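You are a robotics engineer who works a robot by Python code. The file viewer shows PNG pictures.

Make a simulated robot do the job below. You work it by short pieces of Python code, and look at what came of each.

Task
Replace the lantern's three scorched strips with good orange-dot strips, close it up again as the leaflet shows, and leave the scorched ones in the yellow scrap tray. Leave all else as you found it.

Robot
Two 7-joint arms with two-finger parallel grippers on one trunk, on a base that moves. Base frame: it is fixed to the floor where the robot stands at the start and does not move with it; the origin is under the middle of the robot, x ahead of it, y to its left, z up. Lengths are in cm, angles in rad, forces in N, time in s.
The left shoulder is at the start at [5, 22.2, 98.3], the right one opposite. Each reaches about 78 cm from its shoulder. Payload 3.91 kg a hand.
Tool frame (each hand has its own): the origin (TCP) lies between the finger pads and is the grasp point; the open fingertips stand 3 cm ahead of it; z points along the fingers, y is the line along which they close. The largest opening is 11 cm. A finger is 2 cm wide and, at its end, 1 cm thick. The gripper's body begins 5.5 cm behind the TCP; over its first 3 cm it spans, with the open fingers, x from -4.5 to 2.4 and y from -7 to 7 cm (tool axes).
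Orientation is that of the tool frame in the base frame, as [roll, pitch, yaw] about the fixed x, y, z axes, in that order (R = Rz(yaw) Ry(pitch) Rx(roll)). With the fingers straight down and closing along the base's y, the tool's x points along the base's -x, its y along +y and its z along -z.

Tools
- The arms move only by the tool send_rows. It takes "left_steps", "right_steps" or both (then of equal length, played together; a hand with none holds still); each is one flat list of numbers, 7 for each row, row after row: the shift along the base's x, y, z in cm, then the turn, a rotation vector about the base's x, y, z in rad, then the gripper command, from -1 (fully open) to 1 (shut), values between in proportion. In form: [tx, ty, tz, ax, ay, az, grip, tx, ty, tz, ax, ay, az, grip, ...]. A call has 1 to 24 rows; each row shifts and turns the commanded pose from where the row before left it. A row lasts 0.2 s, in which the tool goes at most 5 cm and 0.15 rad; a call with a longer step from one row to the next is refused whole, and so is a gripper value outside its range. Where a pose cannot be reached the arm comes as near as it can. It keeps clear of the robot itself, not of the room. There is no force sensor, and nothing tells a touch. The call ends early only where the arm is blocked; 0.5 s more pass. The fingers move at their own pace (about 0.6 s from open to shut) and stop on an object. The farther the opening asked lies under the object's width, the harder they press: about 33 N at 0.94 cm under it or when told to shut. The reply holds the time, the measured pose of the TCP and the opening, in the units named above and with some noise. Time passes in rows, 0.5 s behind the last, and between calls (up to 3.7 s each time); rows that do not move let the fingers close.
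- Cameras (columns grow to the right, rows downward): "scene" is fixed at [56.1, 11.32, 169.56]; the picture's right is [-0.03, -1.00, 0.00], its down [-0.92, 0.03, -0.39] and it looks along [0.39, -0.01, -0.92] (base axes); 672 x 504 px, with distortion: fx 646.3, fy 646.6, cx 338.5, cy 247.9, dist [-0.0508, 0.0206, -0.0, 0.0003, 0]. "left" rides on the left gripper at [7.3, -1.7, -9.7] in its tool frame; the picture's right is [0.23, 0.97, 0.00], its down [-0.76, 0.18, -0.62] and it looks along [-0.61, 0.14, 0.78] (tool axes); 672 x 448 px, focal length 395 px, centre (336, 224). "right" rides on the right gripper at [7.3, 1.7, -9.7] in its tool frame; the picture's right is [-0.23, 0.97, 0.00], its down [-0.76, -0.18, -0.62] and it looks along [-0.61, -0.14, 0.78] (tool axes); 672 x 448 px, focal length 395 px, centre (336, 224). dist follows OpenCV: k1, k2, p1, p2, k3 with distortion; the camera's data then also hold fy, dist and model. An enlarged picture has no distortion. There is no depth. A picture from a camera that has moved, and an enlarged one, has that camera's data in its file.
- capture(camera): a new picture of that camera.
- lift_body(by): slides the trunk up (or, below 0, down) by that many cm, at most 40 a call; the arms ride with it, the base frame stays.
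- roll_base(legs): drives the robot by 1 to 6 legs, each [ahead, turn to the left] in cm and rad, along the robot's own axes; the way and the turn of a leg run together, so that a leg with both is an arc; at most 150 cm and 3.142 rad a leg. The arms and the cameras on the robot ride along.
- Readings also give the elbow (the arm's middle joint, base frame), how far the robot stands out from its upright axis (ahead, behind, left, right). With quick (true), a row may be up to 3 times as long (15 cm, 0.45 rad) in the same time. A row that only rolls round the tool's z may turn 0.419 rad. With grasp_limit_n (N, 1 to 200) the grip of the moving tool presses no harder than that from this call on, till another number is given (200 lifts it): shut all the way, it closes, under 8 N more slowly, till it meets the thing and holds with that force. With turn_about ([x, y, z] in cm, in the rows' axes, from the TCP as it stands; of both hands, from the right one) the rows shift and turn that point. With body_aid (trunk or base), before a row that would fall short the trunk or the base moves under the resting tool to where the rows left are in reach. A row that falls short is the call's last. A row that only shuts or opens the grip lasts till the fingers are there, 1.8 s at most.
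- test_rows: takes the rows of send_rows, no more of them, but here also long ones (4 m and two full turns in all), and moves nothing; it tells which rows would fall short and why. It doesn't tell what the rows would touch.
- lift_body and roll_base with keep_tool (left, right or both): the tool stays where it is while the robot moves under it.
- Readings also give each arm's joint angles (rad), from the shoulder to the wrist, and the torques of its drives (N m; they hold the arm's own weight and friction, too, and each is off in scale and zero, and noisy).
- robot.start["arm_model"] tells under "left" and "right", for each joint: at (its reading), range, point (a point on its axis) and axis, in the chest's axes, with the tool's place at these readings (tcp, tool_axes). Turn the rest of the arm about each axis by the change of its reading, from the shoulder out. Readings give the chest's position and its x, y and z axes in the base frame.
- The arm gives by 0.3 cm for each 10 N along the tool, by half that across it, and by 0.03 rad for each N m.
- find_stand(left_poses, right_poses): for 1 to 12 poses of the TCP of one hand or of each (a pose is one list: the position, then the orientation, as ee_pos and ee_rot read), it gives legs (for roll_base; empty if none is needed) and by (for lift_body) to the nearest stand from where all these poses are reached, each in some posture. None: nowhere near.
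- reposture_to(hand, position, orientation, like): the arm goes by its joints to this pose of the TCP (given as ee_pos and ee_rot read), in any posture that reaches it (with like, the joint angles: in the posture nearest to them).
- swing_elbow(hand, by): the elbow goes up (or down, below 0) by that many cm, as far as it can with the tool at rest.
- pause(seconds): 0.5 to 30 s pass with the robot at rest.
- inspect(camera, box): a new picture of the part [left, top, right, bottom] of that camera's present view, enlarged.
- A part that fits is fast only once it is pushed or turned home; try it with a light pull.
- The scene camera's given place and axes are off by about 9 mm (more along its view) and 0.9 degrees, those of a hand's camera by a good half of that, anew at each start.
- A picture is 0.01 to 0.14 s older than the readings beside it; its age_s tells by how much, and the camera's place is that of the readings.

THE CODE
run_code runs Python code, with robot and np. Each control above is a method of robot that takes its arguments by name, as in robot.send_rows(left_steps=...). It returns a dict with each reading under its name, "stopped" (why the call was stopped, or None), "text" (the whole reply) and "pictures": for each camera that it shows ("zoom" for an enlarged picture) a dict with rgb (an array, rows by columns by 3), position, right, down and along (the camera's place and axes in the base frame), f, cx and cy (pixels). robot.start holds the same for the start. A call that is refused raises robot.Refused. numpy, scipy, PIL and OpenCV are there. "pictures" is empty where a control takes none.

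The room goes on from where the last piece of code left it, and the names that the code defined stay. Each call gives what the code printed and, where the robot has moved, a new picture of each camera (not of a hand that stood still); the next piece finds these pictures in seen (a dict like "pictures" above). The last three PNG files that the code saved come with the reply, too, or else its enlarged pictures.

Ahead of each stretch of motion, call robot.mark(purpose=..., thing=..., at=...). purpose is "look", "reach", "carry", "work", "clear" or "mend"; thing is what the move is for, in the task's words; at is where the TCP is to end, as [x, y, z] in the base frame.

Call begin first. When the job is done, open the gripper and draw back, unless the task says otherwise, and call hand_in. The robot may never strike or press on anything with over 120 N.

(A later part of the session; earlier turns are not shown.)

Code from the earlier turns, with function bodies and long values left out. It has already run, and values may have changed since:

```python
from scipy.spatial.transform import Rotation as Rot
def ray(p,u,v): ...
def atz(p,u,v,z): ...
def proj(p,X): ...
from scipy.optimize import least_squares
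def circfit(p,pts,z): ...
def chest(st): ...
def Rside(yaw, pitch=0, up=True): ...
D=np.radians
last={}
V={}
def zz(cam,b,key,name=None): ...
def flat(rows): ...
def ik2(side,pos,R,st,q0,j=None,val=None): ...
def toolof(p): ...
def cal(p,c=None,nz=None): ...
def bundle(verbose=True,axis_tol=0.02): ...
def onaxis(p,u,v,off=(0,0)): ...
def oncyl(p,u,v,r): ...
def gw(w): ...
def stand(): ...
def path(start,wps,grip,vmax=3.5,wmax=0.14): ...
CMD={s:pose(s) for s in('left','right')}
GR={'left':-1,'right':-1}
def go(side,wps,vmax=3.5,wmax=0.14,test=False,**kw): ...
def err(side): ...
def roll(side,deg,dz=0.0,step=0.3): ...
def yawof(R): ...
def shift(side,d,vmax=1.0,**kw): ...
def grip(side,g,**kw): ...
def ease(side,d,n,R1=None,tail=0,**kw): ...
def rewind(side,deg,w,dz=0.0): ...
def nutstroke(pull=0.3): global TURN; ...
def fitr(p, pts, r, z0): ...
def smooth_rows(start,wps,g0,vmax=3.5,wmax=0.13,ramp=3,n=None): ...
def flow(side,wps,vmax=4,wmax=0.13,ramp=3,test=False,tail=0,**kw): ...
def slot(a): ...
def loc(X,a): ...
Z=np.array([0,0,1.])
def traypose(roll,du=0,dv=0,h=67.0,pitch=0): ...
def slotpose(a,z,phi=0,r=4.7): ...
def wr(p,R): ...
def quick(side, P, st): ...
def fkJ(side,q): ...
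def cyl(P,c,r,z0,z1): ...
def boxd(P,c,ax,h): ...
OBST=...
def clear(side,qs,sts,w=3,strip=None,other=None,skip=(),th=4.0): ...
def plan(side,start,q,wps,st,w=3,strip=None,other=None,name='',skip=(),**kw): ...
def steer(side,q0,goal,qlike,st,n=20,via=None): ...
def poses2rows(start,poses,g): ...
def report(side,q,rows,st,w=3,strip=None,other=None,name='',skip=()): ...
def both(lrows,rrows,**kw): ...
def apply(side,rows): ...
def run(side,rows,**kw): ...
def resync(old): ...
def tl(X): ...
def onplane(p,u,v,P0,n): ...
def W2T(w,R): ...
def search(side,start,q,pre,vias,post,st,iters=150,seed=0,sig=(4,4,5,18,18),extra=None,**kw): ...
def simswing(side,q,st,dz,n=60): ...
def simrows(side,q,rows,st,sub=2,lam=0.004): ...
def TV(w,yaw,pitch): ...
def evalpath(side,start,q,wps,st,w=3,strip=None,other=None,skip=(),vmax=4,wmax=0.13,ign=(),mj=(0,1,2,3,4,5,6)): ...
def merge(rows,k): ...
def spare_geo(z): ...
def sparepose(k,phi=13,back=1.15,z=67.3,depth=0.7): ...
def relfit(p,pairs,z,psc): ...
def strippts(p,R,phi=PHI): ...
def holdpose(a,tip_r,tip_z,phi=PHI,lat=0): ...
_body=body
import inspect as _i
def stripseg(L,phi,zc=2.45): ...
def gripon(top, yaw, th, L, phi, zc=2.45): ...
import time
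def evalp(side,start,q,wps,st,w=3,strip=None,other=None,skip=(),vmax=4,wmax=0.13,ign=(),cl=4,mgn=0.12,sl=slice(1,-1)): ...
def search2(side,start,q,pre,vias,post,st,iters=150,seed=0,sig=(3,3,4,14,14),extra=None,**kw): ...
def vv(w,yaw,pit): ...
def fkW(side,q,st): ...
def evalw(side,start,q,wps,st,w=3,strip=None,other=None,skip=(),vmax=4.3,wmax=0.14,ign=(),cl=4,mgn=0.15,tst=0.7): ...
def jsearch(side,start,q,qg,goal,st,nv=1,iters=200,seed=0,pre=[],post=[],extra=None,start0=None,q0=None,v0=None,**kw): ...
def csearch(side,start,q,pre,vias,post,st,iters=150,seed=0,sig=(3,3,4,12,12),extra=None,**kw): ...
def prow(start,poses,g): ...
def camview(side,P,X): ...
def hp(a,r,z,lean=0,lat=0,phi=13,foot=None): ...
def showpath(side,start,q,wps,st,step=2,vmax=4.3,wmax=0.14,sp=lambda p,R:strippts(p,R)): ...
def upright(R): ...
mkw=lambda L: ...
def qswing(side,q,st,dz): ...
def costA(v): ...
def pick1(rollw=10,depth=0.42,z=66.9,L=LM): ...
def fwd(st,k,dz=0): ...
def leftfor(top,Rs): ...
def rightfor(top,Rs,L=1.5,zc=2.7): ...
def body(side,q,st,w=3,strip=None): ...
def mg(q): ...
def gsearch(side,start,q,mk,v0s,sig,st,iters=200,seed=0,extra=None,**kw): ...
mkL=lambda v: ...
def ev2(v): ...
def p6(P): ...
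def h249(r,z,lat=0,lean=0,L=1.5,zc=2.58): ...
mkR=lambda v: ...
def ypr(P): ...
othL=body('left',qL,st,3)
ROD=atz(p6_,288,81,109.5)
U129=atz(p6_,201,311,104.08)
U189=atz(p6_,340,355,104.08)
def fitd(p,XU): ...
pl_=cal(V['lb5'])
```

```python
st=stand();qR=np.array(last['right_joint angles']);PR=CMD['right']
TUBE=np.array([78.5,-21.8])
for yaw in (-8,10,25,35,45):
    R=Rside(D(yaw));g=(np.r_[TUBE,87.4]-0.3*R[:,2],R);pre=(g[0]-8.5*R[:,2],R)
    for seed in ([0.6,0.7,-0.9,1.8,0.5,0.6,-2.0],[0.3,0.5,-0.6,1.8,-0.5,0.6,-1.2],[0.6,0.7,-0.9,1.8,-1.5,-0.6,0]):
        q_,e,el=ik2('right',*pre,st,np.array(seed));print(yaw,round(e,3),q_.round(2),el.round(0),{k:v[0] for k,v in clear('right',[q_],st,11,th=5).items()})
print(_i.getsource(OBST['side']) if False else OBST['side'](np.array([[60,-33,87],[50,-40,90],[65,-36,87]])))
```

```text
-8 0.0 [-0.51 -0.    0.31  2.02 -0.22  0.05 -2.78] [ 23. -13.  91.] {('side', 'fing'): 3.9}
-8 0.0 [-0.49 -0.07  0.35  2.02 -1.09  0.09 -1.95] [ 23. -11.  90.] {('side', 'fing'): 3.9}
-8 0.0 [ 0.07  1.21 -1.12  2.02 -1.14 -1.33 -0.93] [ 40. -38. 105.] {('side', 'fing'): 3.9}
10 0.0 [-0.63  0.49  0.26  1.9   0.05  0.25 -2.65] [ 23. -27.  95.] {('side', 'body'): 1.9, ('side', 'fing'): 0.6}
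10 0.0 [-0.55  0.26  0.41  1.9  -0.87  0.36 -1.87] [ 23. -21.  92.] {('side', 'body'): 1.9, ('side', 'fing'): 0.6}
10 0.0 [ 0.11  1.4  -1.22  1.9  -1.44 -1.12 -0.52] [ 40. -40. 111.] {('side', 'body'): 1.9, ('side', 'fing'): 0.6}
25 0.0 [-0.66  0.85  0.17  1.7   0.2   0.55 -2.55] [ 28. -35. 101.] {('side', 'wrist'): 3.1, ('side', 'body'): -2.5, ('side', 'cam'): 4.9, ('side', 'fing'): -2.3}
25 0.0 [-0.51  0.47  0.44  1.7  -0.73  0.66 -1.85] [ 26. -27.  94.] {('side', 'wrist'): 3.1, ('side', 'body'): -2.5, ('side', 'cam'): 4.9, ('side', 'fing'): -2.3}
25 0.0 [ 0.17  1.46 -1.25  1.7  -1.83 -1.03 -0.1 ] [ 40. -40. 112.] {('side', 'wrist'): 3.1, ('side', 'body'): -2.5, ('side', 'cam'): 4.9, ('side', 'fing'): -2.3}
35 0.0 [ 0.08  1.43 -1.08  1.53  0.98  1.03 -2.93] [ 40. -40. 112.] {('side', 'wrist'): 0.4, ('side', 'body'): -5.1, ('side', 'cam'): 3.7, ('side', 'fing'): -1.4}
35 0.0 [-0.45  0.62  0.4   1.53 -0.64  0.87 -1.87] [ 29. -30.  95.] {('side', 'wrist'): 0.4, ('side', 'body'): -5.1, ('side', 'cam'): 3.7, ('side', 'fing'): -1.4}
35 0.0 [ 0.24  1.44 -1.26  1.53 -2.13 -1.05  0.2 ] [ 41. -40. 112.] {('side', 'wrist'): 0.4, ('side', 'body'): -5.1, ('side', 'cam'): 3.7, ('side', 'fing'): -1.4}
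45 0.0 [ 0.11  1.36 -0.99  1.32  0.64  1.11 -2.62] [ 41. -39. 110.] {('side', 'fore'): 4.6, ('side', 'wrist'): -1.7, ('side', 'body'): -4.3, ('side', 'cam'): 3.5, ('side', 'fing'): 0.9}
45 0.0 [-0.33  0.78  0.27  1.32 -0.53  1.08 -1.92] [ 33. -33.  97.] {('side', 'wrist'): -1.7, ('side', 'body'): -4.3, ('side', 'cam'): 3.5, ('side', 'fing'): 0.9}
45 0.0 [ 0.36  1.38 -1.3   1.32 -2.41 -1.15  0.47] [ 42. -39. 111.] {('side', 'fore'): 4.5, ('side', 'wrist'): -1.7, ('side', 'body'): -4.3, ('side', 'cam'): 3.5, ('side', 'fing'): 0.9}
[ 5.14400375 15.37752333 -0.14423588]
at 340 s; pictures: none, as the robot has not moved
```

```python
RT=Rside(D(-8));gT=(np.r_[TUBE,87.4]-0.3*RT[:,2],RT);preT=(gT[0]-9.5*RT[:,2],RT)
upR=(PR[0]+[-0.6,-3,3.0],PR[1])
t0=time.time();cT=[]
for sd,vi in enumerate([[[73,-4,107,55,60],[67,-17,94,5,20]],[[70,-3,104,45,55],[66,-16,92,0,15]]]):
    w_=csearch('right',PR,qR,[upR],[vi],[preT],st,iters=280,seed=sd,w=11,other=othL,cl=3.5,mgn=0.3)
    _,qpt,_=plan('right',PR,qR,w_,st,w=11,other=othL,vmax=4.3,wmax=0.14);cT.append((w_,qpt))
    showpath('right',PR,qR,w_,st,step=3,sp=lambda p,R:(p,p+3*R[:,2]));print(time.time()-t0)
```

```text
76.1 (29, 80, 3.6, 6, 6, 0.0, 0.71, array([-0.55,  0.05,  0.28,  2.03, -2.57, -0.07, -0.39]), array([ 22., -15.,  91.])) [[90.0, -9.0, 105.0, 45.0, 36.0], [60.0, -8.0, 95.0, -20.0, -24.0]]
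 right 29 rows; end q [-0.55  0.05  0.28  2.03 -2.57 -0.07 -0.39] elb [ 22. -15.  91.] miss 0.3 margin 0.0 j 5 row 14 dq 0.71
    {('core', 'body'): (3.9, 0), ('tube', 'body'): (3.6, 15), ('side', 'fing'): (3.9, 28)}
0 [ 79.  15. 108.] yaw 166 pit 89 roll -1 foot [ 79.  15. 105.] d 0.1 [ 1.86  0.13 -1.73  1.09 -1.25  1.6  -0.33] [ 64.  -9. 126.]
3 [ 80.   8. 110.] yaw 63 pit 80 roll 2 foot [ 80.   8. 107.] d 5.9 [ 1.9   0.46 -1.69  1.4  -1.28  1.48 -0.24] [ 63. -19. 126.]
6 [ 85.  -2. 108.] yaw 55 pit 62 roll 4 foot [ 86.  -1. 106.] d 15.0 [ 1.8   0.82 -1.66  1.52 -1.35  1.17 -0.29] [ 59. -29. 122.]
9 [ 90.  -8. 106.] yaw 49 pit 43 roll 2 foot [ 91.  -7. 104.] d 22.5 [ 1.61  1.01 -1.59  1.47 -1.28  0.81 -0.41] [ 56. -33. 118.]
12 [ 89.  -9. 103.] yaw 35 pit 28 roll 4 foot [ 91.  -8. 102.] d 22.9 [ 1.54  1.16 -1.71  1.75 -1.91  0.34  0.25] [ 52. -36. 117.]
15 [ 80.  -9. 102.] yaw 18 pit 13 roll 9 foot [ 83.  -8. 101.] d 20.5 [ 0.03  0.71 -0.12  2.22 -2.86  0.73  0.32] [ 40. -30.  95.]
18 [69. -8. 99.] yaw 3 pit -3 roll 8 foot [ 72.  -8. 100.] d 21.9 [-0.52 -0.16  0.07  2.43 -2.86  0.29 -0.51] [22. -8. 91.]
21 [61. -8. 97.] yaw -12 pit -18 roll 3 foot [64. -9. 98.] d 25.8 [-0.81 -0.25 -0.11  2.25 -2.86 -0.51 -0.62] [15. -6. 96.]
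24 [ 62. -11.  93.] yaw -15 pit -14 roll 1 foot [ 65. -12.  93.] d 27.8 [-0.76 -0.23 -0.01  2.16 -2.77 -0.5  -0.57] [16. -7. 95.]
27 [ 69. -20.  88.] yaw -8 pit -1 roll 0 foot [ 72. -20.  88.] d 33.5 [-0.56  0.03  0.27  2.05 -2.58 -0.09 -0.4 ] [ 21. -14.  91.]
28 [ 69. -21.  87.] yaw -7 pit -0 roll 0 foot [ 72. -21.  87.] d 33.7 [-0.55  0.05  0.28  2.03 -2.57 -0.07 -0.39] [ 22. -15.  91.]
12.04535698890686
67.2 (29, 61, 3.6, 6, 6, 0.0, 0.56, array([-0.55,  0.03,  0.28,  2.03, -2.75, -0.06, -0.22]), array([ 22., -14.,  91.])) [[69.0, -3.0, 79.0, 38.0, 42.0], [70.0, -18.0, 85.0, -20.0, -13.0]]
 right 29 rows; end q [-0.55  0.03  0.28  2.03 -2.75 -0.06 -0.22] elb [ 22. -14.  91.] miss 0.0 margin 0.0 j 5 row 11 dq 0.56
    {('core', 'body'): (3.8, 0), ('tube', 'fing'): (3.6, 18), ('side', 'fing'): (3.9, 28)}
0 [ 79.  15. 108.] yaw 166 pit 89 roll -1 foot [ 79.  15. 105.] d 0.0 [ 1.86  0.13 -1.73  1.09 -1.25  1.6  -0.33] [ 64.  -9. 126.]
3 [ 78.   9. 109.] yaw 61 pit 83 roll 2 foot [ 78.  10. 106.] d 3.9 [ 1.9   0.41 -1.71  1.45 -1.28  1.49 -0.16] [ 63. -18. 126.]
6 [74.  5. 98.] yaw 52 pit 69 roll 4 foot [75.  5. 96.] d 8.0 [ 1.75  0.76 -1.84  1.94 -1.65  1.06  0.23] [ 60. -27. 121.]
9 [71.  0. 86.] yaw 45 pit 55 roll 3 foot [72.  2. 83.] d 12.3 [ 1.37  0.98 -1.95  2.1  -2.46  0.7   0.76] [ 56. -32. 113.]
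12 [69. -4. 80.] yaw 38 pit 42 roll -0 foot [71. -2. 78.] d 14.3 [ 0.13  0.99 -0.84  2.03 -2.85  0.57  0.6 ] [ 42. -35. 100.]
15 [70. -8. 80.] yaw 21 pit 29 roll 5 foot [72. -7. 79.] d 18.3 [-0.44  0.41 -0.1   2.04 -2.86  0.47 -0.05] [ 27. -24.  92.]
18 [ 70. -11.  81.] yaw 7 pit 14 roll 7 foot [ 73. -11.  81.] d 22.7 [-0.52  0.13  0.07  1.99 -2.86  0.15 -0.26] [ 23. -17.  91.]
21 [ 70. -15.  83.] yaw -6 pit 0 roll 5 foot [ 73. -15.  83.] d 27.2 [-0.5  -0.04  0.17  1.89 -2.86 -0.18 -0.33] [ 23. -12.  90.]
24 [ 70. -18.  85.] yaw -19 pit -13 roll 0 foot [ 73. -19.  86.] d 31.1 [-0.4  -0.17  0.26  1.76 -2.85 -0.49 -0.35] [25. -8. 90.]
27 [ 69. -20.  87.] yaw -8 pit -1 roll 0 foot [ 72. -21.  87.] d 33.6 [-0.54  0.02  0.28  2.02 -2.76 -0.08 -0.22] [ 22. -14.  91.]
28 [ 69. -21.  87.] yaw -7 pit -0 roll 0 foot [ 72. -21.  87.] d 33.7 [-0.55  0.03  0.28  2.03 -2.75 -0.06 -0.22] [ 22. -14.  91.]
21.31006932258606
at 340 s; pictures: none, as the robot has not moved
```

```python
qup=simrows('right',qR,smooth_rows(PR,[upR],0),st)[-1][0]
qg,e,el=ik2('right',*preT,st,np.array([0.07,1.21,-1.12,2.02,-1.14,-1.33,-0.93]));print(qg.round(2),el)
t0=time.time();cT=[]
for sd,v0 in enumerate([[[1.45,0.8,-1.6,1.7,-1.25,0.3,-0.55],[0.8,1.1,-1.35,2.0,-1.15,-0.7,-0.75]],[[1.4,0.7,-1.6,1.6,-1.2,0.0,-0.6],[0.7,1.05,-1.3,1.95,-1.1,-0.9,-0.8]]]):
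    w_=jsearch('right',upR,qup,qg,preT,st,nv=2,iters=260,seed=sd,v0=v0,pre=[upR],start0=PR,q0=qR,w=11,other=othL,cl=3.5,mgn=0.3)
    _,qpt,_=plan('right',PR,qR,w_,st,w=11,other=othL,vmax=4.3,wmax=0.14);cT.append((w_,qpt))
    showpath('right',PR,qR,w_,st,step=3,sp=lambda p,R:(p,p+3*R[:,2]));print(time.time()-t0)
```

```text
[ 0.05  1.21 -1.13  2.04 -1.15 -1.36 -0.93] [ 40.14382171 -37.99982249 105.51813432]
41.2 (27, 75, 3.4, 6, 6, 0.25, 0.18, array([ 0.89,  1.21, -2.1 ,  2.03, -0.99, -1.6 , -0.78]), array([ 47., -37., 109.])) [[1.84, 1.01, -1.95, 1.72, -2.11, 0.52, -0.09], [0.31, 1.6, -1.25, 2.28, -1.13, -1.18, -1.13]]
 right 27 rows; end q [ 0.89  1.21 -2.1   2.03 -0.99 -1.6  -0.78] elb [ 47. -37. 109.] miss 0.0 margin 0.25 j 4 row 21 dq 0.18
    {('tube', 'body'): (3.9, 19), ('side', 'fing'): (3.4, 24)}
0 [ 79.  15. 108.] yaw 166 pit 89 roll -1 foot [ 79.  15. 105.] d 0.1 [ 1.86  0.13 -1.73  1.1  -1.25  1.6  -0.33] [ 64. -10. 126.]
3 [ 84.   8. 109.] yaw -1 pit 79 roll 10 foot [ 84.   8. 106.] d 7.1 [ 1.91  0.33 -1.78  1.25 -1.39  1.49 -0.27] [ 63. -16. 127.]
6 [ 91.  -2. 108.] yaw 1 pit 57 roll 30 foot [ 93.  -2. 105.] d 19.0 [ 1.9   0.6  -1.88  1.43 -1.76  1.15 -0.17] [ 61. -23. 125.]
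9 [ 92.  -8. 107.] yaw 17 pit 37 roll 41 foot [ 95.  -7. 105.] d 24.3 [ 1.83  0.93 -1.9   1.65 -2.08  0.69 -0.13] [ 57. -31. 122.]
12 [ 88.  -6. 106.] yaw 39 pit 24 roll 36 foot [ 90.  -4. 105.] d 19.5 [ 1.74  1.13 -1.89  1.82 -1.99  0.26 -0.22] [ 53. -35. 119.]
15 [ 81.  -5. 106.] yaw 49 pit 6 roll 27 foot [ 83.  -3. 105.] d 16.1 [ 1.52  1.31 -1.86  1.99 -1.85 -0.21 -0.37] [ 48. -38. 116.]
18 [ 76. -11. 104.] yaw 33 pit -7 roll 19 foot [ 79. -10. 105.] d 22.5 [ 1.26  1.49 -1.87  2.16 -1.43 -0.67 -0.8 ] [ 43. -40. 116.]
21 [ 72. -19. 100.] yaw 10 pit -4 roll 19 foot [ 75. -19. 100.] d 31.5 [ 1.14  1.6  -1.98  2.26 -1.17 -1.03 -1.1 ] [ 40. -41. 116.]
24 [ 70. -21.  90.] yaw -5 pit -1 roll 5 foot [ 73. -21.  90.] d 34.5 [ 0.95  1.31 -2.11  2.09 -1.04 -1.51 -0.88] [ 46. -38. 111.]
26 [ 69. -21.  87.] yaw -7 pit -0 roll 0 foot [ 72. -21.  87.] d 33.7 [ 0.89  1.21 -2.1   2.03 -0.99 -1.6  -0.78] [ 47. -37. 109.]
15.300212383270264
32.4 (25, 49, 4.0, 6, 6, 0.37, 0.21, array([ 0.26,  1.24, -1.37,  2.03, -1.12, -1.41, -0.89]), array([ 42., -38., 107.])) [[1.35, 1.05, -1.58, 1.96, -1.28, 0.38, -0.47], [0.77, 1.28, -1.83, 2.13, -1.42, -1.14, -0.52]]
 right 25 rows; end q [ 0.26  1.24 -1.37  2.03 -1.12 -1.41 -0.89] elb [ 42. -38. 107.] miss 0.0 margin 0.37 j 6 row 1 dq 0.21
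    {('side', 'fing'): (3.9, 24)}
0 [ 79.  15. 108.] yaw 166 pit 89 roll -1 foot [ 79.  15. 105.] d 0.2 [ 1.86  0.13 -1.72  1.09 -1.25  1.61 -0.33] [ 64. -10. 126.]
3 [ 79.  10. 107.] yaw 95 pit 77 roll -3 foot [ 79.  11. 104.] d 2.0 [ 1.81  0.42 -1.66  1.37 -1.23  1.43 -0.36] [ 64. -18. 124.]
6 [ 77.   8. 103.] yaw 85 pit 54 roll -3 foot [ 77.  10. 100.] d 3.2 [ 1.59  0.77 -1.58  1.7  -1.26  1.   -0.43] [ 60. -27. 118.]
9 [ 76.   6. 101.] yaw 74 pit 32 roll -3 foot [77.  9. 99.] d 4.5 [ 1.35  1.01 -1.53  1.92 -1.28  0.52 -0.48] [ 55. -33. 114.]
12 [ 76.   4. 100.] yaw 60 pit 14 roll -4 foot [78.  6. 99.] d 6.5 [ 1.08  1.13 -1.47  2.02 -1.28  0.03 -0.56] [ 51. -35. 111.]
15 [75. -2. 98.] yaw 43 pit -2 roll -8 foot [77.  0. 98.] d 12.5 [ 0.67  1.22 -1.3   2.08 -1.44 -0.48 -0.51] [ 47. -37. 108.]
18 [69. -9. 93.] yaw 24 pit -6 roll -14 foot [72. -8. 93.] d 21.9 [ 0.37  1.28 -1.4   2.12 -1.48 -1.03 -0.53] [ 43. -38. 108.]
21 [ 68. -16.  89.] yaw 4 pit -2 roll -7 foot [ 71. -16.  89.] d 29.6 [ 0.27  1.25 -1.4   2.08 -1.27 -1.32 -0.77] [ 42. -38. 107.]
24 [ 69. -21.  87.] yaw -7 pit -0 roll 0 foot [ 72. -21.  87.] d 33.7 [ 0.26  1.24 -1.37  2.03 -1.12 -1.41 -0.89] [ 42. -38. 107.]
24 [ 69. -21.  87.] yaw -7 pit -0 roll 0 foot [ 72. -21.  87.] d 33.7 [ 0.26  1.24 -1.37  2.03 -1.12 -1.41 -0.89] [ 42. -38. 107.]
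30.533740043640137
at 340 s; pictures: none, as the robot has not moved
```

```python
w0=cT[1][0];n_=len(w0)
wT=[(PR[0]+[-0.3,-1.2,3.2],PR[1],gw(3.6))]
for i,(p,R) in enumerate(w0[2:]):
    k=max(0,1-i/11);wT.append((p+k*np.array([-0.5,-2.2,2.5]),R,gw(3.6) if i<9 else -1))
_,qpt,_=plan('right',PR,qR,wT,st,w=11,other=othL,vmax=4.5,wmax=0.145)
showpath('right',PR,qR,wT,st,step=3,vmax=4.5,wmax=0.145,sp=lambda p,R:(p,p+3*R[:,2]))
_,qgt,_=plan('right',preT,qpt,[gT],st,w=11,skip=('tube',))
_body4=body
def body(side,q,st,w=3,strip=None):
    if strip=='tube':
        B=_body(side,q,st,w,None);c,C=chest(st);x,R,_,_=fkJ(side,q)
        return B+[('strip',C@(x+R@[s,0,0.3])+c,4.3) for s in np.linspace(-18.5,6,10)]
    return _body4(side,q,st,w,strip)
for yw in (35,45,55,66):
    Rl=Rside(D(yw));hi=(np.r_[ROD[:2],133.2]-0.3*Rl[:,2],Rl);lo=(hi[0]-36*Z,Rl)
    wc=[(gT[0]+[0,0.5,14],RT),(np.array([78.5,-12,122.]),Rside(D(0.3*yw))),(np.array([78,3,133.5]),Rside(D(0.8*yw))),hi];print(yw)
    _,q_,_=plan('right',gT,qgt,wc,st,w=8.6,strip='tube',other=othL,skip=('tube',))
    plan('right',hi,q_,[lo],st,w=8.6,other=othL,skip=('tube','core'))
```

```text
right 24 rows; end q [ 0.1   1.23 -1.18  2.03 -1.15 -1.36 -0.92] elb [ 41. -38. 106.] miss 0.0 margin 0.35 j 6 row 1 dq 0.25
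    {('tube', 'fing'): (3.9, 17), ('side', 'fing'): (3.9, 23)}
0 [ 79.  15. 108.] yaw 166 pit 89 roll -1 foot [ 79.  15. 105.] d -0.1 [ 1.86  0.12 -1.72  1.08 -1.25  1.61 -0.33] [ 64.  -9. 126.]
3 [ 78.   8. 109.] yaw 94 pit 74 roll -3 foot [ 78.   9. 106.] d 5.0 [ 1.83  0.52 -1.63  1.45 -1.2   1.45 -0.38] [ 63. -21. 124.]
6 [ 77.   6. 104.] yaw 84 pit 51 roll -3 foot [ 77.   8. 102.] d 5.0 [ 1.59  0.86 -1.56  1.76 -1.23  0.98 -0.45] [ 59. -30. 118.]
9 [ 76.   5. 101.] yaw 72 pit 29 roll -3 foot [ 77.   8. 100.] d 5.4 [ 1.33  1.07 -1.53  1.96 -1.25  0.45 -0.51] [ 54. -34. 114.]
12 [ 76.   3. 100.] yaw 57 pit 10 roll -5 foot [78.  5. 99.] d 7.6 [ 0.91  1.15 -1.32  2.04 -1.25 -0.04 -0.64] [ 50. -36. 109.]
15 [74. -4. 97.] yaw 38 pit -5 roll -9 foot [77. -2. 98.] d 14.7 [ 0.45  1.22 -1.14  2.1  -1.49 -0.58 -0.52] [ 45. -38. 107.]
18 [ 68. -11.  91.] yaw 18 pit -4 roll -13 foot [ 71. -10.  91.] d 24.4 [ 0.15  1.26 -1.23  2.12 -1.47 -1.09 -0.59] [ 41. -38. 107.]
21 [ 69. -19.  88.] yaw -3 pit -1 roll -3 foot [ 72. -19.  88.] d 32.0 [ 0.1   1.23 -1.19  2.05 -1.21 -1.32 -0.86] [ 41. -38. 106.]
23 [ 69. -21.  87.] yaw -7 pit -0 roll 0 foot [ 72. -21.  87.] d 33.7 [ 0.1   1.23 -1.18  2.03 -1.15 -1.36 -0.92] [ 41. -38. 106.]
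 right 6 rows; end q [ 0.28  1.13 -1.1   1.8  -1.04 -1.1  -0.92] elb [ 43. -37. 104.] miss 0.0 margin 0.49 j 4 row 0 dq 0.07
    {('side', 'fing'): (3.8, 2)}
35
 right 23 rows; end q [ 1.48  0.45 -0.89  1.96  0.51 -1.14 -2.26] elb [ 64. -19. 116.] miss 0.0 margin 0.12 j 4 row 10 dq 0.18
    {('table', 'strip'): (-0.9, 0), ('side', 'strip'): (3.5, 0), ('core', 'strip'): (0.9, 22)}
 right 14 rows; end q [ 0.53  0.49 -1.01  1.86 -0.63 -0.55 -1.84] elb [ 51. -22.  95.] miss 0.0 margin 0.41 j 4 row 5 dq 0.11
    {}
45
 right 23 rows; end q [ 1.45  0.52 -0.86  1.92  0.73 -0.94 -2.41] elb [ 63. -21. 116.] miss 0.0 margin 0.13 j 4 row 10 dq 0.19
    {('table', 'strip'): (-0.9, 0), ('side', 'strip'): (3.5, 0), ('core', 'strip'): (0.9, 22)}
 right 14 rows; end q [ 0.45  0.49 -0.85  1.82 -0.22 -0.27 -2.28] elb [ 50. -22.  94.] miss 0.0 margin 0.44 j 4 row 5 dq 0.09
    {}
55
 right 23 rows; end q [ 1.44  0.57 -0.85  1.85  1.02 -0.76 -2.65] elb [ 63. -23. 116.] miss 0.0 margin 0.15 j 4 row 9 dq 0.22
    {('table', 'strip'): (-0.9, 0), ('side', 'strip'): (3.5, 0), ('core', 'strip'): (0.9, 22)}
 right 14 rows; end q [ 0.58  0.58 -0.95  1.76  0.38 -0.08 -2.73] elb [ 52. -24.  97.] miss 0.0 margin 0.28 j 7 row 13 dq 0.09
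    {}
66
 right 23 rows; end q [ 1.46  0.66 -0.88  1.74  1.45 -0.61 -3.  ] elb [ 62. -25. 116.] miss 3.7 margin 0.0 j 7 row 21 dq 0.27
    {('table', 'strip'): (-0.9, 0), ('side', 'strip'): (3.5, 0), ('core', 'strip'): (1.0, 21)}
 right 14 rows; end q [ 1.05  0.74 -1.55  1.63  1.04  0.32 -2.99] elb [ 58. -27. 106.] miss 0.0 margin 0.0 j 7 row 1 dq 0.09
    {}
at 340 s; pictures: none, as the robot has not moved
```

```python
rows=smooth_rows(PR,wT,GR['right'],4.5,0.145);t=robot.test_rows(right_steps=flat(rows))['text'];print(len(rows),t);assert 'every row' in t
robot.mark(purpose='reach',thing='glass tube',at=[round(float(x),1) for x in gT[0]])
run('right',rows)
s=zz('scene',[490,255,660,400],'stube','a.png')
```

```text
24 every row is in reach
right at [ 68.95 -20.4   87.29] err [ 0.15  0.04 -0.11] [-0.41 -0.17  0.63] w 10.99 q [0.234, 1.246, -1.346, 2.037, -1.124, -1.407, -0.901] elb [42.17, -38.27, 106.68] tq [3.08, 10.53, 2.48, 3.23, -0.68, -0.6, 0.04]
at 346 s; pictures: scene, right, a.png
```

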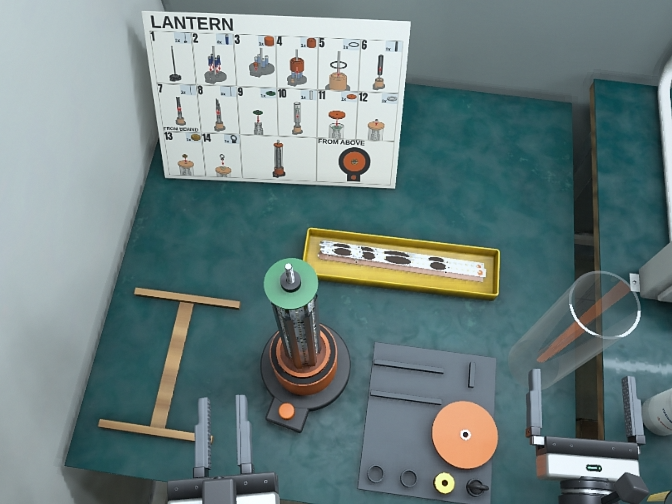

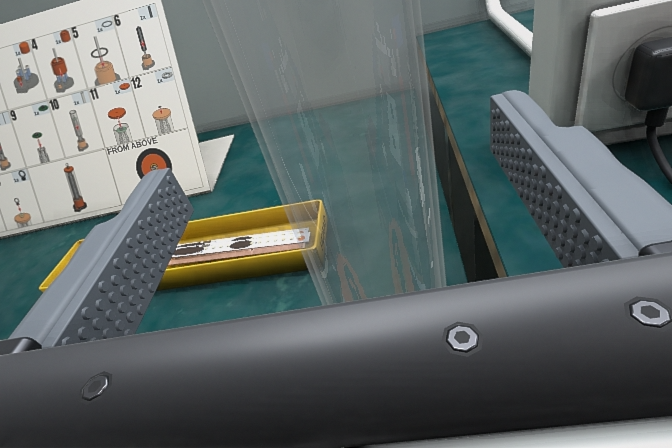

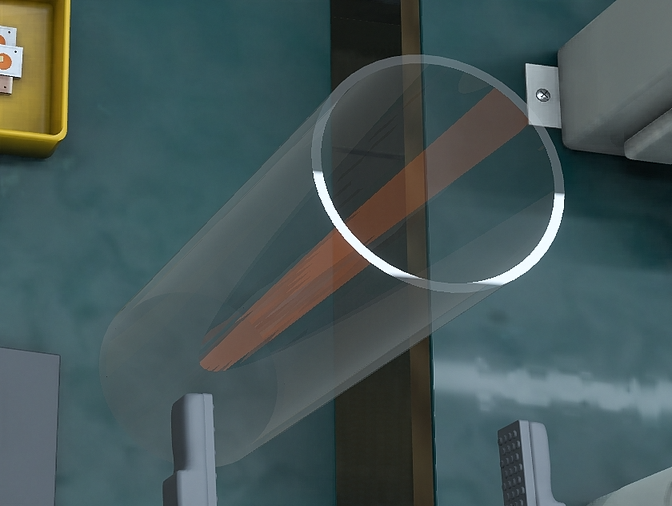

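```python
print(circfit(cal(V['stube']),[(312,160),(420,55),(564,205),(470,293),(345,245),(530,105)],96.1))
pr_=cal({**seen['right'],'cam':'right'});tp,tR=toolof({**seen['right'],'cam':'right'})
def axisfit(p,L_,R_,r=None):
    def f(v):
        e=[]
        for sg,pts in((1,L_),(-1,R_)):
            for uv in pts:
                o,d=ray(p,*uv);d2=d[:2]/np.linalg.norm(d[:2]);n=np.array([d2[1],-d2[0]]);e.append((v[:2]-o[:2])@n*sg-(r or v[2]))
        return e
    s=least_squares(f,np.r_[TUBE,4.3] if r is None else TUBE);return s.x,np.abs(s.fun).max()
c,e=axisfit(pr_,[(208,2),(265,152),(322,303)],[(421,2),(434,150),(446,286)],4.3);print(c,e,(tR.T@(np.r_[c[:2],tp[2]]-tp)).round(2),tp,np.degrees(Rot.from_matrix(tR@RT.T).as_rotvec()).round(2))
```

```text
(array([ 78.55, -21.71,   4.36]), np.float64(0.09))
[ 78.71297283 -22.03713054] 0.09936418602396113 [-0.02  0.26  9.82] [ 69.01199439 -20.50931111  87.49717491] [-0.17 -0.11  0.58]
at 346 s; pictures: none, as the robot has not moved
```

```python
ease('right',tR@np.array([0,0.15,9.42]),7)
grip('right',1,grasp_limit_n=25)
s=zz('scene',[490,255,660,400],'stube2','a.png')
```

```text
right at [ 78.27 -21.89  87.51] err [ 0.15 -0.09  0.09] [-0.19 -0.11  0.75] w 10.99 q [0.387, 1.159, -1.243, 1.812, -1.012, -1.152, -0.894] elb [44.33, -36.53, 104.93] tq [5.26, 9.37, 3.62, 2.56, -0.49, -0.6, -0.02]
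right at [ 78.28 -21.91  87.53] err [ 0.16 -0.11  0.11] [-0.31 -0.24  0.63] w 8.65 q [0.387, 1.159, -1.243, 1.812, -1.012, -1.152, -0.894] elb [44.46, -36.78, 104.85] tq [5.13, 9.15, 3.55, 2.54, -0.61, -0.42, 0.01]
at 349 s; pictures: scene, right, a.png
```

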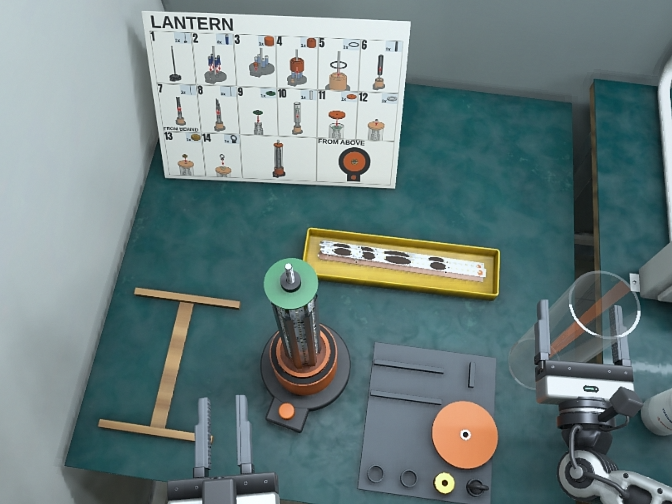

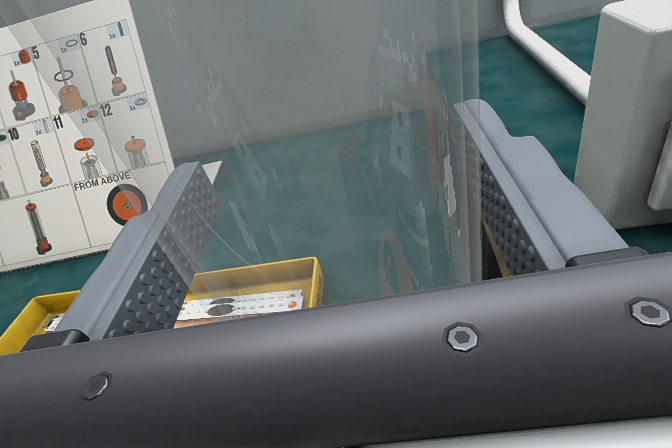

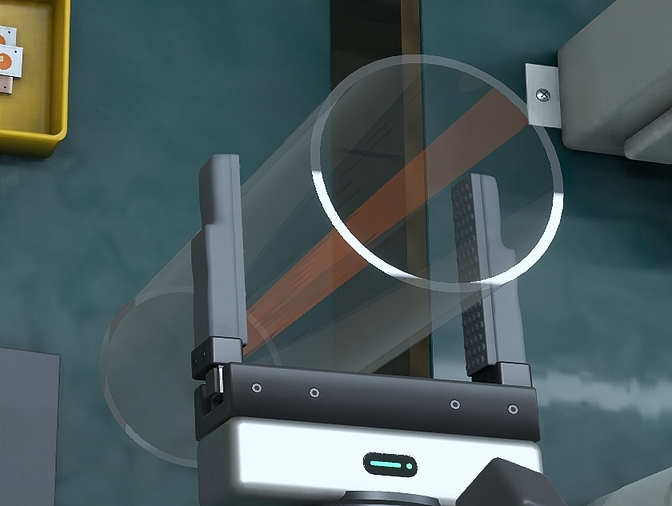

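```python
qR=np.array(last['right_joint angles']);PR=CMD['right']
Rl=Rside(D(38));hi=(np.r_[ROD[:2],132.9]-0.3*Rl[:,2]-[0.12,0,0],Rl)
wc=[(PR[0]+[0.3,0.7,12],RT),(np.array([81,-13,120.]),Rside(D(6))),(np.array([80.5,2,133.6]),Rside(D(27))),hi]
_,q_,_=plan('right',PR,qR,wc,st,w=8.6,strip='tube',other=othL,skip=('tube',),vmax=3.8,wmax=0.1)
showpath('right',PR,qR,wc,st,step=2,vmax=3.8,wmax=0.1,sp=lambda p,R:(p+R@[8,0,0.3],p+R@[-21.5,0,0.3]))
rows=smooth_rows(PR,wc,1,3.8,0.1,ramp=4);t=robot.test_rows(right_steps=flat(rows[:24]))['text'];print(len(rows),t)
if 'every row' in t and len(rows)<=24:
    robot.mark(purpose='carry',thing='glass tube over the lantern',at=[79.2,15.1,97.3])
    run('right',rows)
    l_=zz('left',[100,150,290,290],'lt','b.png')
```

```text
right 21 rows; end q [ 1.52  0.52 -0.96  1.96  0.58 -1.04 -2.23] elb [ 63. -21. 117.] miss 0.0 margin 0.19 j 4 row 8 dq 0.18
    {('table', 'strip'): (-0.7, 0), ('side', 'strip'): (3.4, 0), ('core', 'strip'): (0.7, 20)}
0 [ 78. -22.  88.] yaw -7 pit -0 roll 0 foot [ 79. -22.  67.] d 30.0 [ 0.39  1.17 -1.24  1.83 -1.   -1.15 -0.9 ] [ 44. -37. 105.]
2 [ 78. -22.  94.] yaw -7 pit -0 roll 0 foot [ 79. -22.  72.] d 30.0 [ 0.44  1.29 -1.19  2.01 -0.87 -1.14 -1.02] [ 44. -38. 109.]
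4 [ 79. -21. 101.] yaw -6 pit -0 roll 0 foot [ 79. -21.  80.] d 31.2 [ 0.53  1.41 -1.12  2.19 -0.68 -1.1  -1.15] [ 43. -40. 112.]
6 [ 80. -19. 108.] yaw -2 pit -0 roll 0 foot [ 80. -19.  87.] d 31.2 [ 0.67  1.48 -1.02  2.29 -0.43 -0.98 -1.32] [ 42. -40. 115.]
8 [ 81. -16. 115.] yaw 3 pit -0 roll 0 foot [ 81. -16.  94.] d 28.5 [ 0.84  1.44 -0.9   2.32 -0.09 -0.92 -1.6 ] [ 44. -40. 115.]
10 [ 81. -12. 121.] yaw 8 pit -0 roll 0 foot [ 81. -12. 100.] d 24.9 [ 1.04  1.33 -0.84  2.3   0.23 -0.94 -1.87] [ 47. -38. 114.]
12 [ 81.  -7. 128.] yaw 16 pit -0 roll 0 foot [ 81.  -7. 106.] d 20.7 [ 1.27  1.16 -0.81  2.24  0.53 -1.   -2.12] [ 52. -36. 115.]
14 [ 81.  -2. 133.] yaw 23 pit -0 roll 0 foot [ 81.  -1. 111.] d 16.2 [ 1.45  0.95 -0.83  2.13  0.68 -1.07 -2.25] [ 57. -32. 117.]
16 [ 80.   5. 134.] yaw 30 pit -0 roll 0 foot [ 81.   5. 112.] d 10.3 [ 1.5   0.78 -0.87  2.06  0.67 -1.06 -2.26] [ 60. -28. 117.]
18 [ 80.  12. 133.] yaw 36 pit -0 roll 0 foot [ 80.  12. 112.] d 3.5 [ 1.52  0.59 -0.93  2.    0.61 -1.06 -2.24] [ 63. -23. 117.]
20 [ 79.  15. 133.] yaw 39 pit -0 roll 0 foot [ 80.  15. 112.] d 2.0 [ 1.52  0.52 -0.96  1.96  0.58 -1.04 -2.23] [ 63. -21. 117.]
20 [ 79.  15. 133.] yaw 39 pit -0 roll 0 foot [ 80.  15. 112.] d 2.0 [ 1.52  0.52 -0.96  1.96  0.58 -1.04 -2.23] [ 63. -21. 117.]
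22 every row is in reach
right at [ 79.34  15.23 132.72] err [ 0.19  0.1  -0.18] [ 0.03 -0.16  0.54] w 8.65 q [1.545, 0.527, -0.984, 1.958, 0.572, -1.033, -2.206] elb [63.33, -21.38, 117.5] tq [11.19, 0.28, 4.65, -0.01, -0.72, 0.85, -0.02]
at 353 s; pictures: scene, right, left, b.png
```

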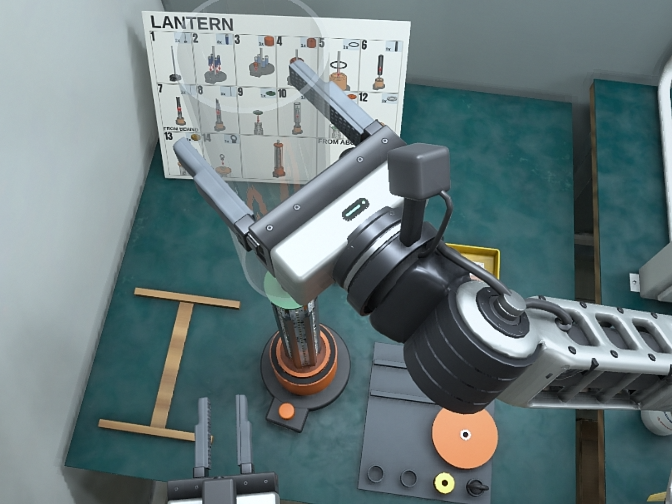

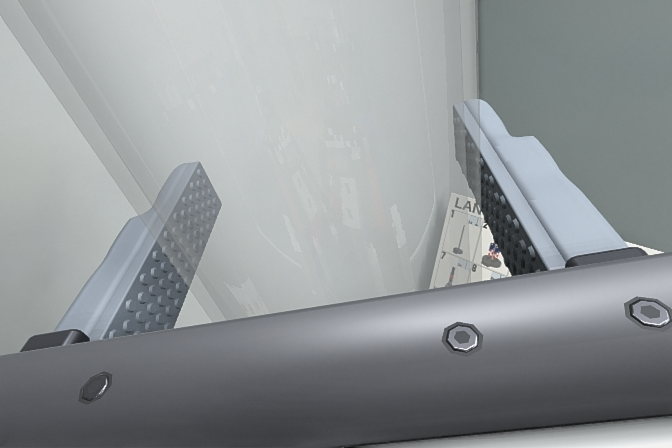

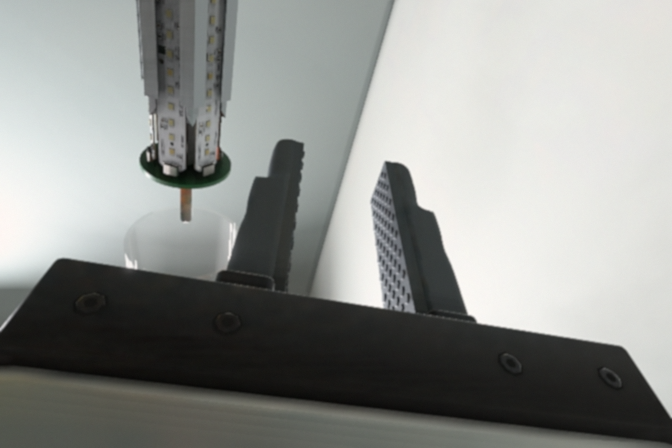

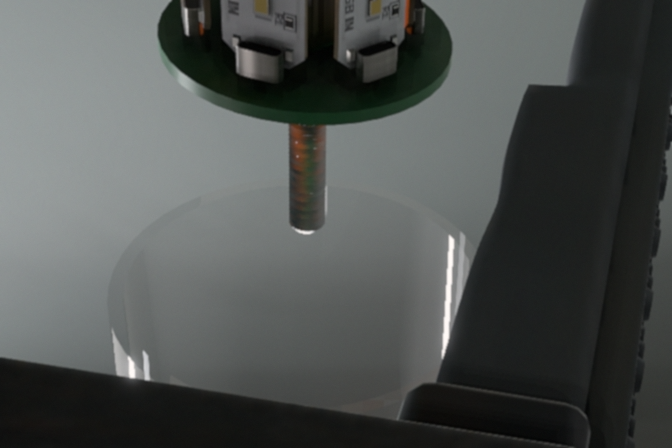

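```python
pl_=cal(V['lt'])
pts=[(107,300),(125,255),(200,197),(300,184),(400,195),(465,235),(215,395)]
for z in (110.8,111.2,111.6): print(z,circfit(pl_,pts,z))
s=zz('scene',[135,0,345,140],'stt','a.png');s2=zz('scene',[215,215,345,325],'stf','b.png')
print([proj(cal(s),np.r_[ROD[:2]+4.35*np.array([np.cos(a),np.sin(a)]),141.4]).round(0).tolist() for a in D(np.array([0,90,135,180,225,270]))])
print([proj(cal(s2),np.r_[ROD[:2]+4.35*np.array([np.cos(a),np.sin(a)]),111.2]).round(0).tolist() for a in D(np.array([90,135,180]))])
```

```text
110.8 (array([78.9 , 15.48,  4.09]), np.float64(0.22))
111.2 (array([79.33, 15.38,  4.17]), np.float64(0.23))
111.6 (array([79.76, 15.28,  4.24]), np.float64(0.23))
[[375.0, -4.0], [116.0, 195.0], [181.0, 342.0], [367.0, 402.0], [555.0, 332.0], [625.0, 182.0]]
[[163.0, 212.0], [222.0, 348.0], [371.0, 401.0]]
at 353 s; pictures: a.png, b.png
```

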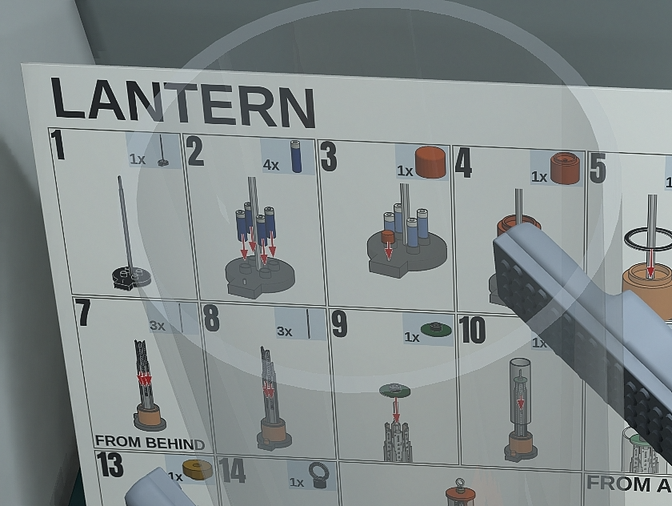

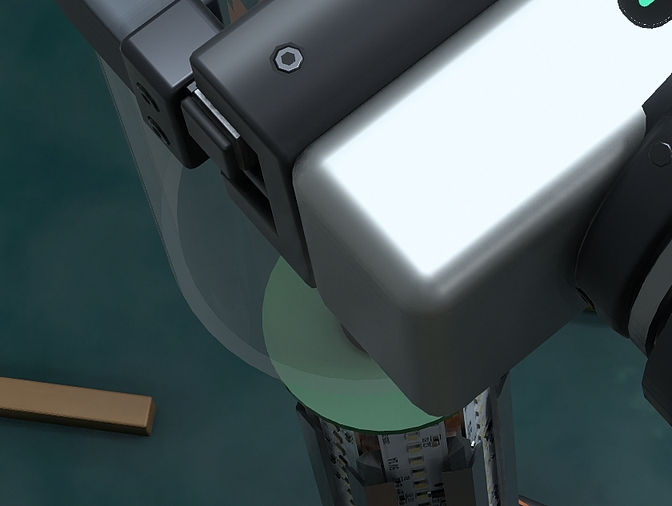

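```python
def circr(p,pts,z,r):
    W=np.array([atz(p,u,v,z)[:2] for u,v in pts]);s=least_squares(lambda q:np.linalg.norm(W-q,axis=1)-r,ROD[:2]);return s.x.round(2),np.abs(s.fun).max().round(2)
print('top',circfit(cal(V['stt']),[(137,180),(622,215),(375,394),(190,318),(195,65),(575,85),(570,320)],141.35))
print('foot',circr(cal(V['stf']),[(160,225),(178,295),(215,345),(290,388),(380,398)],111.25,4.35))
print(toolof(V['lt'])[0] if False else '', ROD)
pb=cal(V['six']);print(atz(pb,307,222,104.4))
```

```text
top (array([79.55, 15.19,  4.19]), np.float64(0.15))
foot (array([79.52, 15.4 ]), np.float64(0.02))
 [ 79.50196188  15.31681894 109.5       ]
[ 79.29004055  15.36910359 104.4       ]
at 353 s; pictures: none, as the robot has not moved
```

```python
s=zz('scene',[262,325,352,405],'scol','a.png')
PR=CMD['right'];qR=np.array(last['right_joint angles'])
dv=np.array([-0.1,-0.02,-32.2]);s_=np.diff(0.5-0.5*np.cos(np.linspace(0,np.pi,16)));rows=[[*(dv*k),0,0,0,1] for k in s_]
report('right',qR,rows,st,w=8.6,other=othL,skip=('tube','core'));t=robot.test_rows(right_steps=flat(rows))['text'];print(t);assert 'every row' in t
run('right',rows)
s=zz('scene',[262,325,352,405],'scol2','b.png');l_=zz('left',[100,80,290,260],'lt','c.png')
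```

```text
right 15 rows; end q [ 0.67  0.57 -1.09  1.94 -0.49 -0.59 -1.85] elb [ 54. -23.  98.] miss 0.0 margin 0.41 j 4 row 6 dq 0.11 step 3.4 0.0
    {}
every row is in reach
right at [ 79.13  15.09 100.61] err [ 0.08 -0.02 -0.09] [ 0.09 -0.26  0.71] w 8.65 q [0.649, 0.56, -1.072, 1.937, -0.483, -0.585, -1.871] elb [53.46, -23.42, 97.25] tq [9.62, 0.5, 4.04, 5.5, -0.57, 0.39, -0.02]
at 357 s; pictures: scene, right, a.png, b.png, c.png
```

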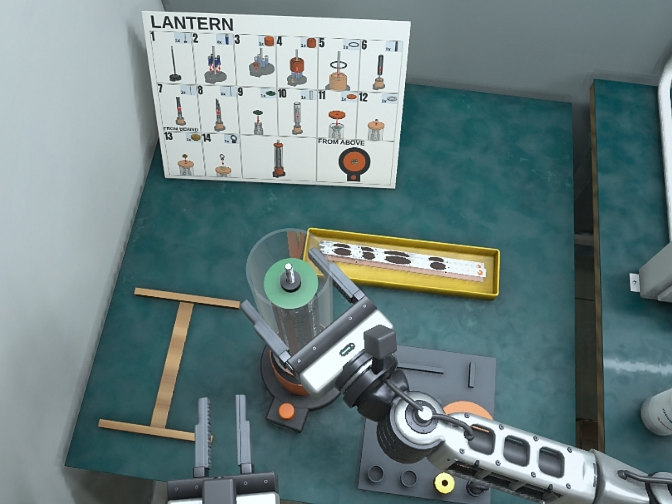

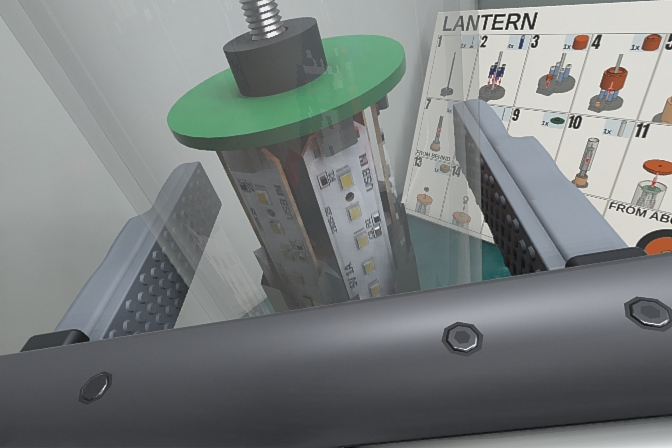

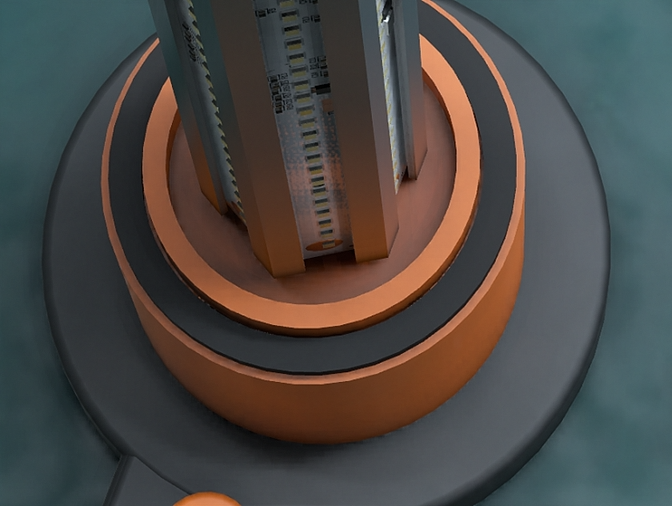

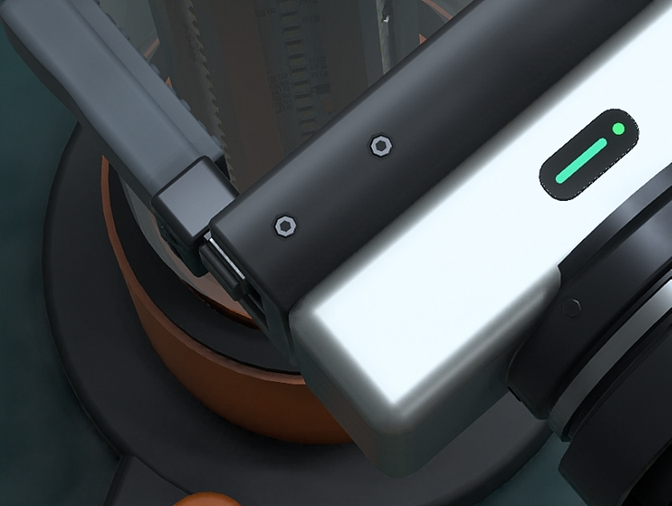

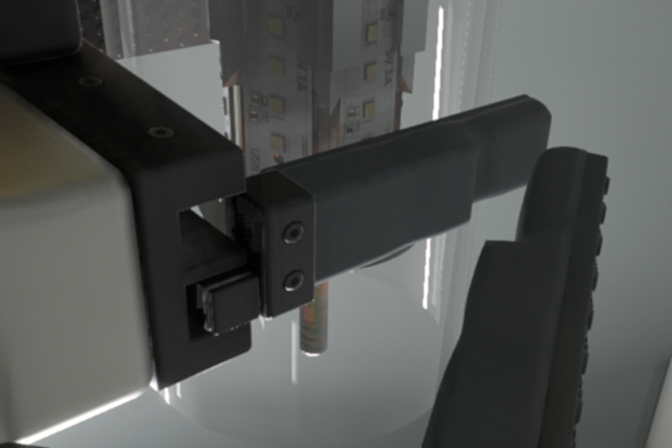

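```python
pc=cal(V['scol'])
for z in (76.2,76.6): print('collar',z,circfit(pc,[(143,165),(165,245),(240,312),(315,328),(420,293),(480,170),(455,68)],z))
print('gasket',circfit(pc,[(108,185),(135,275),(220,357),(305,375),(420,338),(495,255),(518,170),(480,55)],75.8))
print('foot',circr(cal(V['scol2']),[(122,185),(140,232),(170,270),(215,302),(250,316)],79.1,4.35))
s=zz('scene',[238,222,342,315],'stt','a.png');s=zz('scene',[268,345,308,385],'stf','b.png')
```

```text
collar 76.2 (array([79.45, 15.28,  3.95]), np.float64(0.07))
collar 76.6 (array([79.35, 15.27,  3.93]), np.float64(0.07))
gasket (array([79.33, 15.34,  4.79]), np.float64(0.06))
foot (array([79.34, 15.28]), np.float64(0.01))
at 357 s; pictures: a.png, b.png
```

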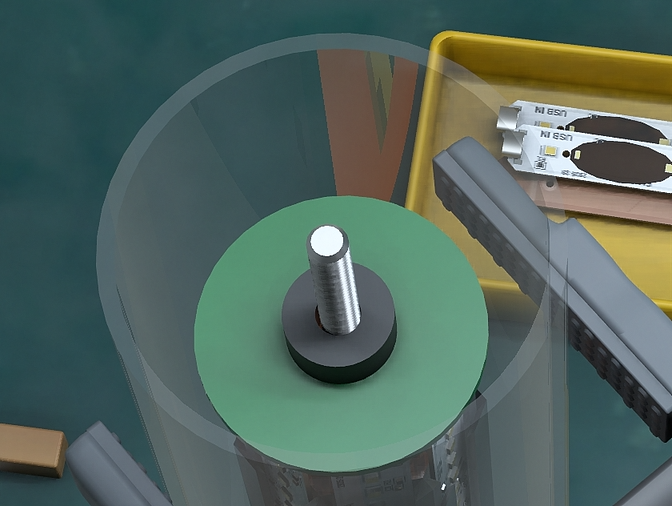

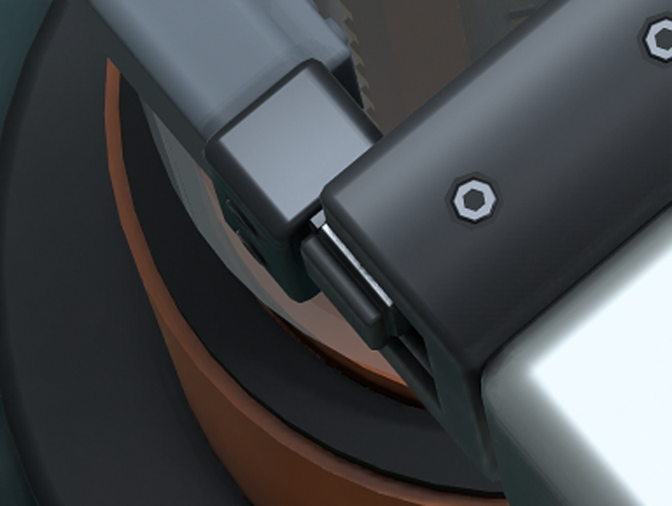

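```python
ps_=cal(V['stt'])
pts=[(96,262),(135,135),(230,58),(350,33),(450,68),(567,265),(545,370),(440,460),(300,478),(150,410)]
for z in (109.0,109.2,109.4): print(z,circfit(ps_,pts,z))
print(circfit(ps_,[(117,262),(152,150),(238,75),(350,49),(550,265),(300,458),(165,396)],109.2))
print('rod',atz(ps_,327,241,109.5),'board',circfit(ps_,[(194,335),(340,196),(488,330),(340,470)],104.7))
print('foot',circr(cal(V['stf']),[(142,100),(165,175),(200,235),(260,298),(320,345),(395,382)],79.1,4.35))
```

```text
109.0 (array([79.43, 15.25,  4.42]), np.float64(0.11))
109.2 (array([79.35, 15.24,  4.4 ]), np.float64(0.11))
109.4 (array([79.27, 15.22,  4.39]), np.float64(0.11))
(array([79.41, 15.22,  4.02]), np.float64(0.07))
rod [ 79.48700004  15.32004438 109.5       ] board (array([79.51, 15.36,  2.86]), np.float64(0.01))
foot (array([79.32, 15.26]), np.float64(0.04))
at 357 s; pictures: none, as the robot has not moved
```

```python
ease('right',[0.04,0.02,-2.4],6)
ease('right',[0,0,-0.55],4)
s=zz('scene',[268,345,308,385],'stf','b.png')
```

```text
right at [79.18 15.17 98.36] err [0.09 0.04 0.06] [ 0.06 -0.27  0.65] w 8.65 q [0.581, 0.539, -1.051, 1.892, -0.579, -0.534, -1.829] elb [52.01, -22.93, 95.84] tq [8.61, 0.66, 4.09, 5.22, -0.6, 0.41, 0.0]
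right at [79.07 15.22 97.79] err [-0.02  0.09  0.04] [ 0.05 -0.15  0.42] w 8.65 q [0.565, 0.534, -1.044, 1.881, -0.602, -0.522, -1.819] elb [52.15, -22.66, 95.55] tq [8.57, -0.04, 3.82, 5.77, -0.55, 0.32, -0.06]
at 360 s; pictures: scene, right, b.png
```

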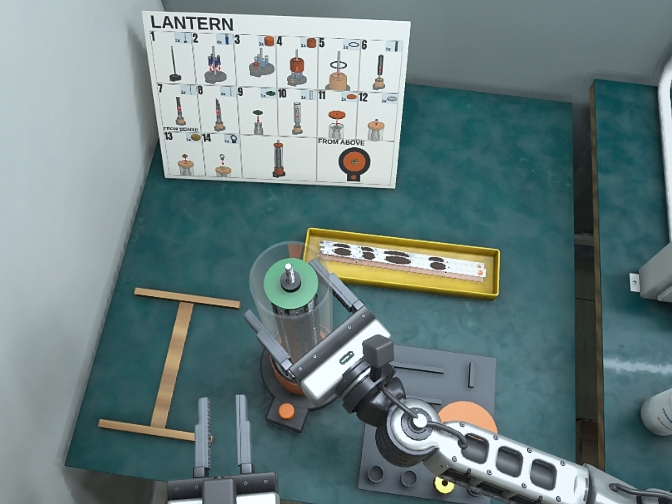

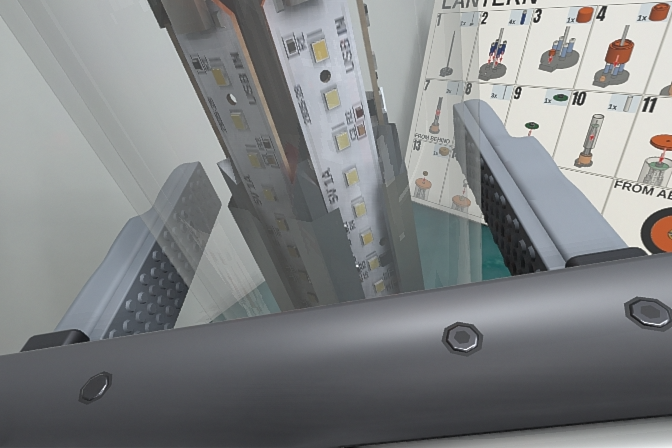

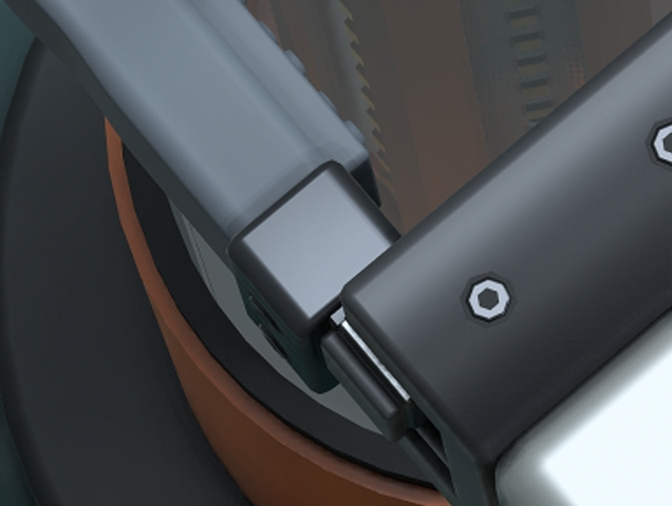

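```python
ease('right',[0,0,-0.55],4)
s=zz('scene',[238,222,342,325],'stt','a.png');l_=zz('left',[110,150,260,260],'lt','c.png')
```

```text
right at [79.11 15.22 97.19] err [ 0.02  0.09 -0.01] [ 0.04 -0.16  0.54] w 8.65 q [0.55, 0.527, -1.037, 1.868, -0.628, -0.506, -1.808] elb [51.62, -22.56, 95.6] tq [9.46, 0.3, 4.08, 5.44, -0.48, 0.4, 0.03]
at 361 s; pictures: scene, right, a.png, c.png
```

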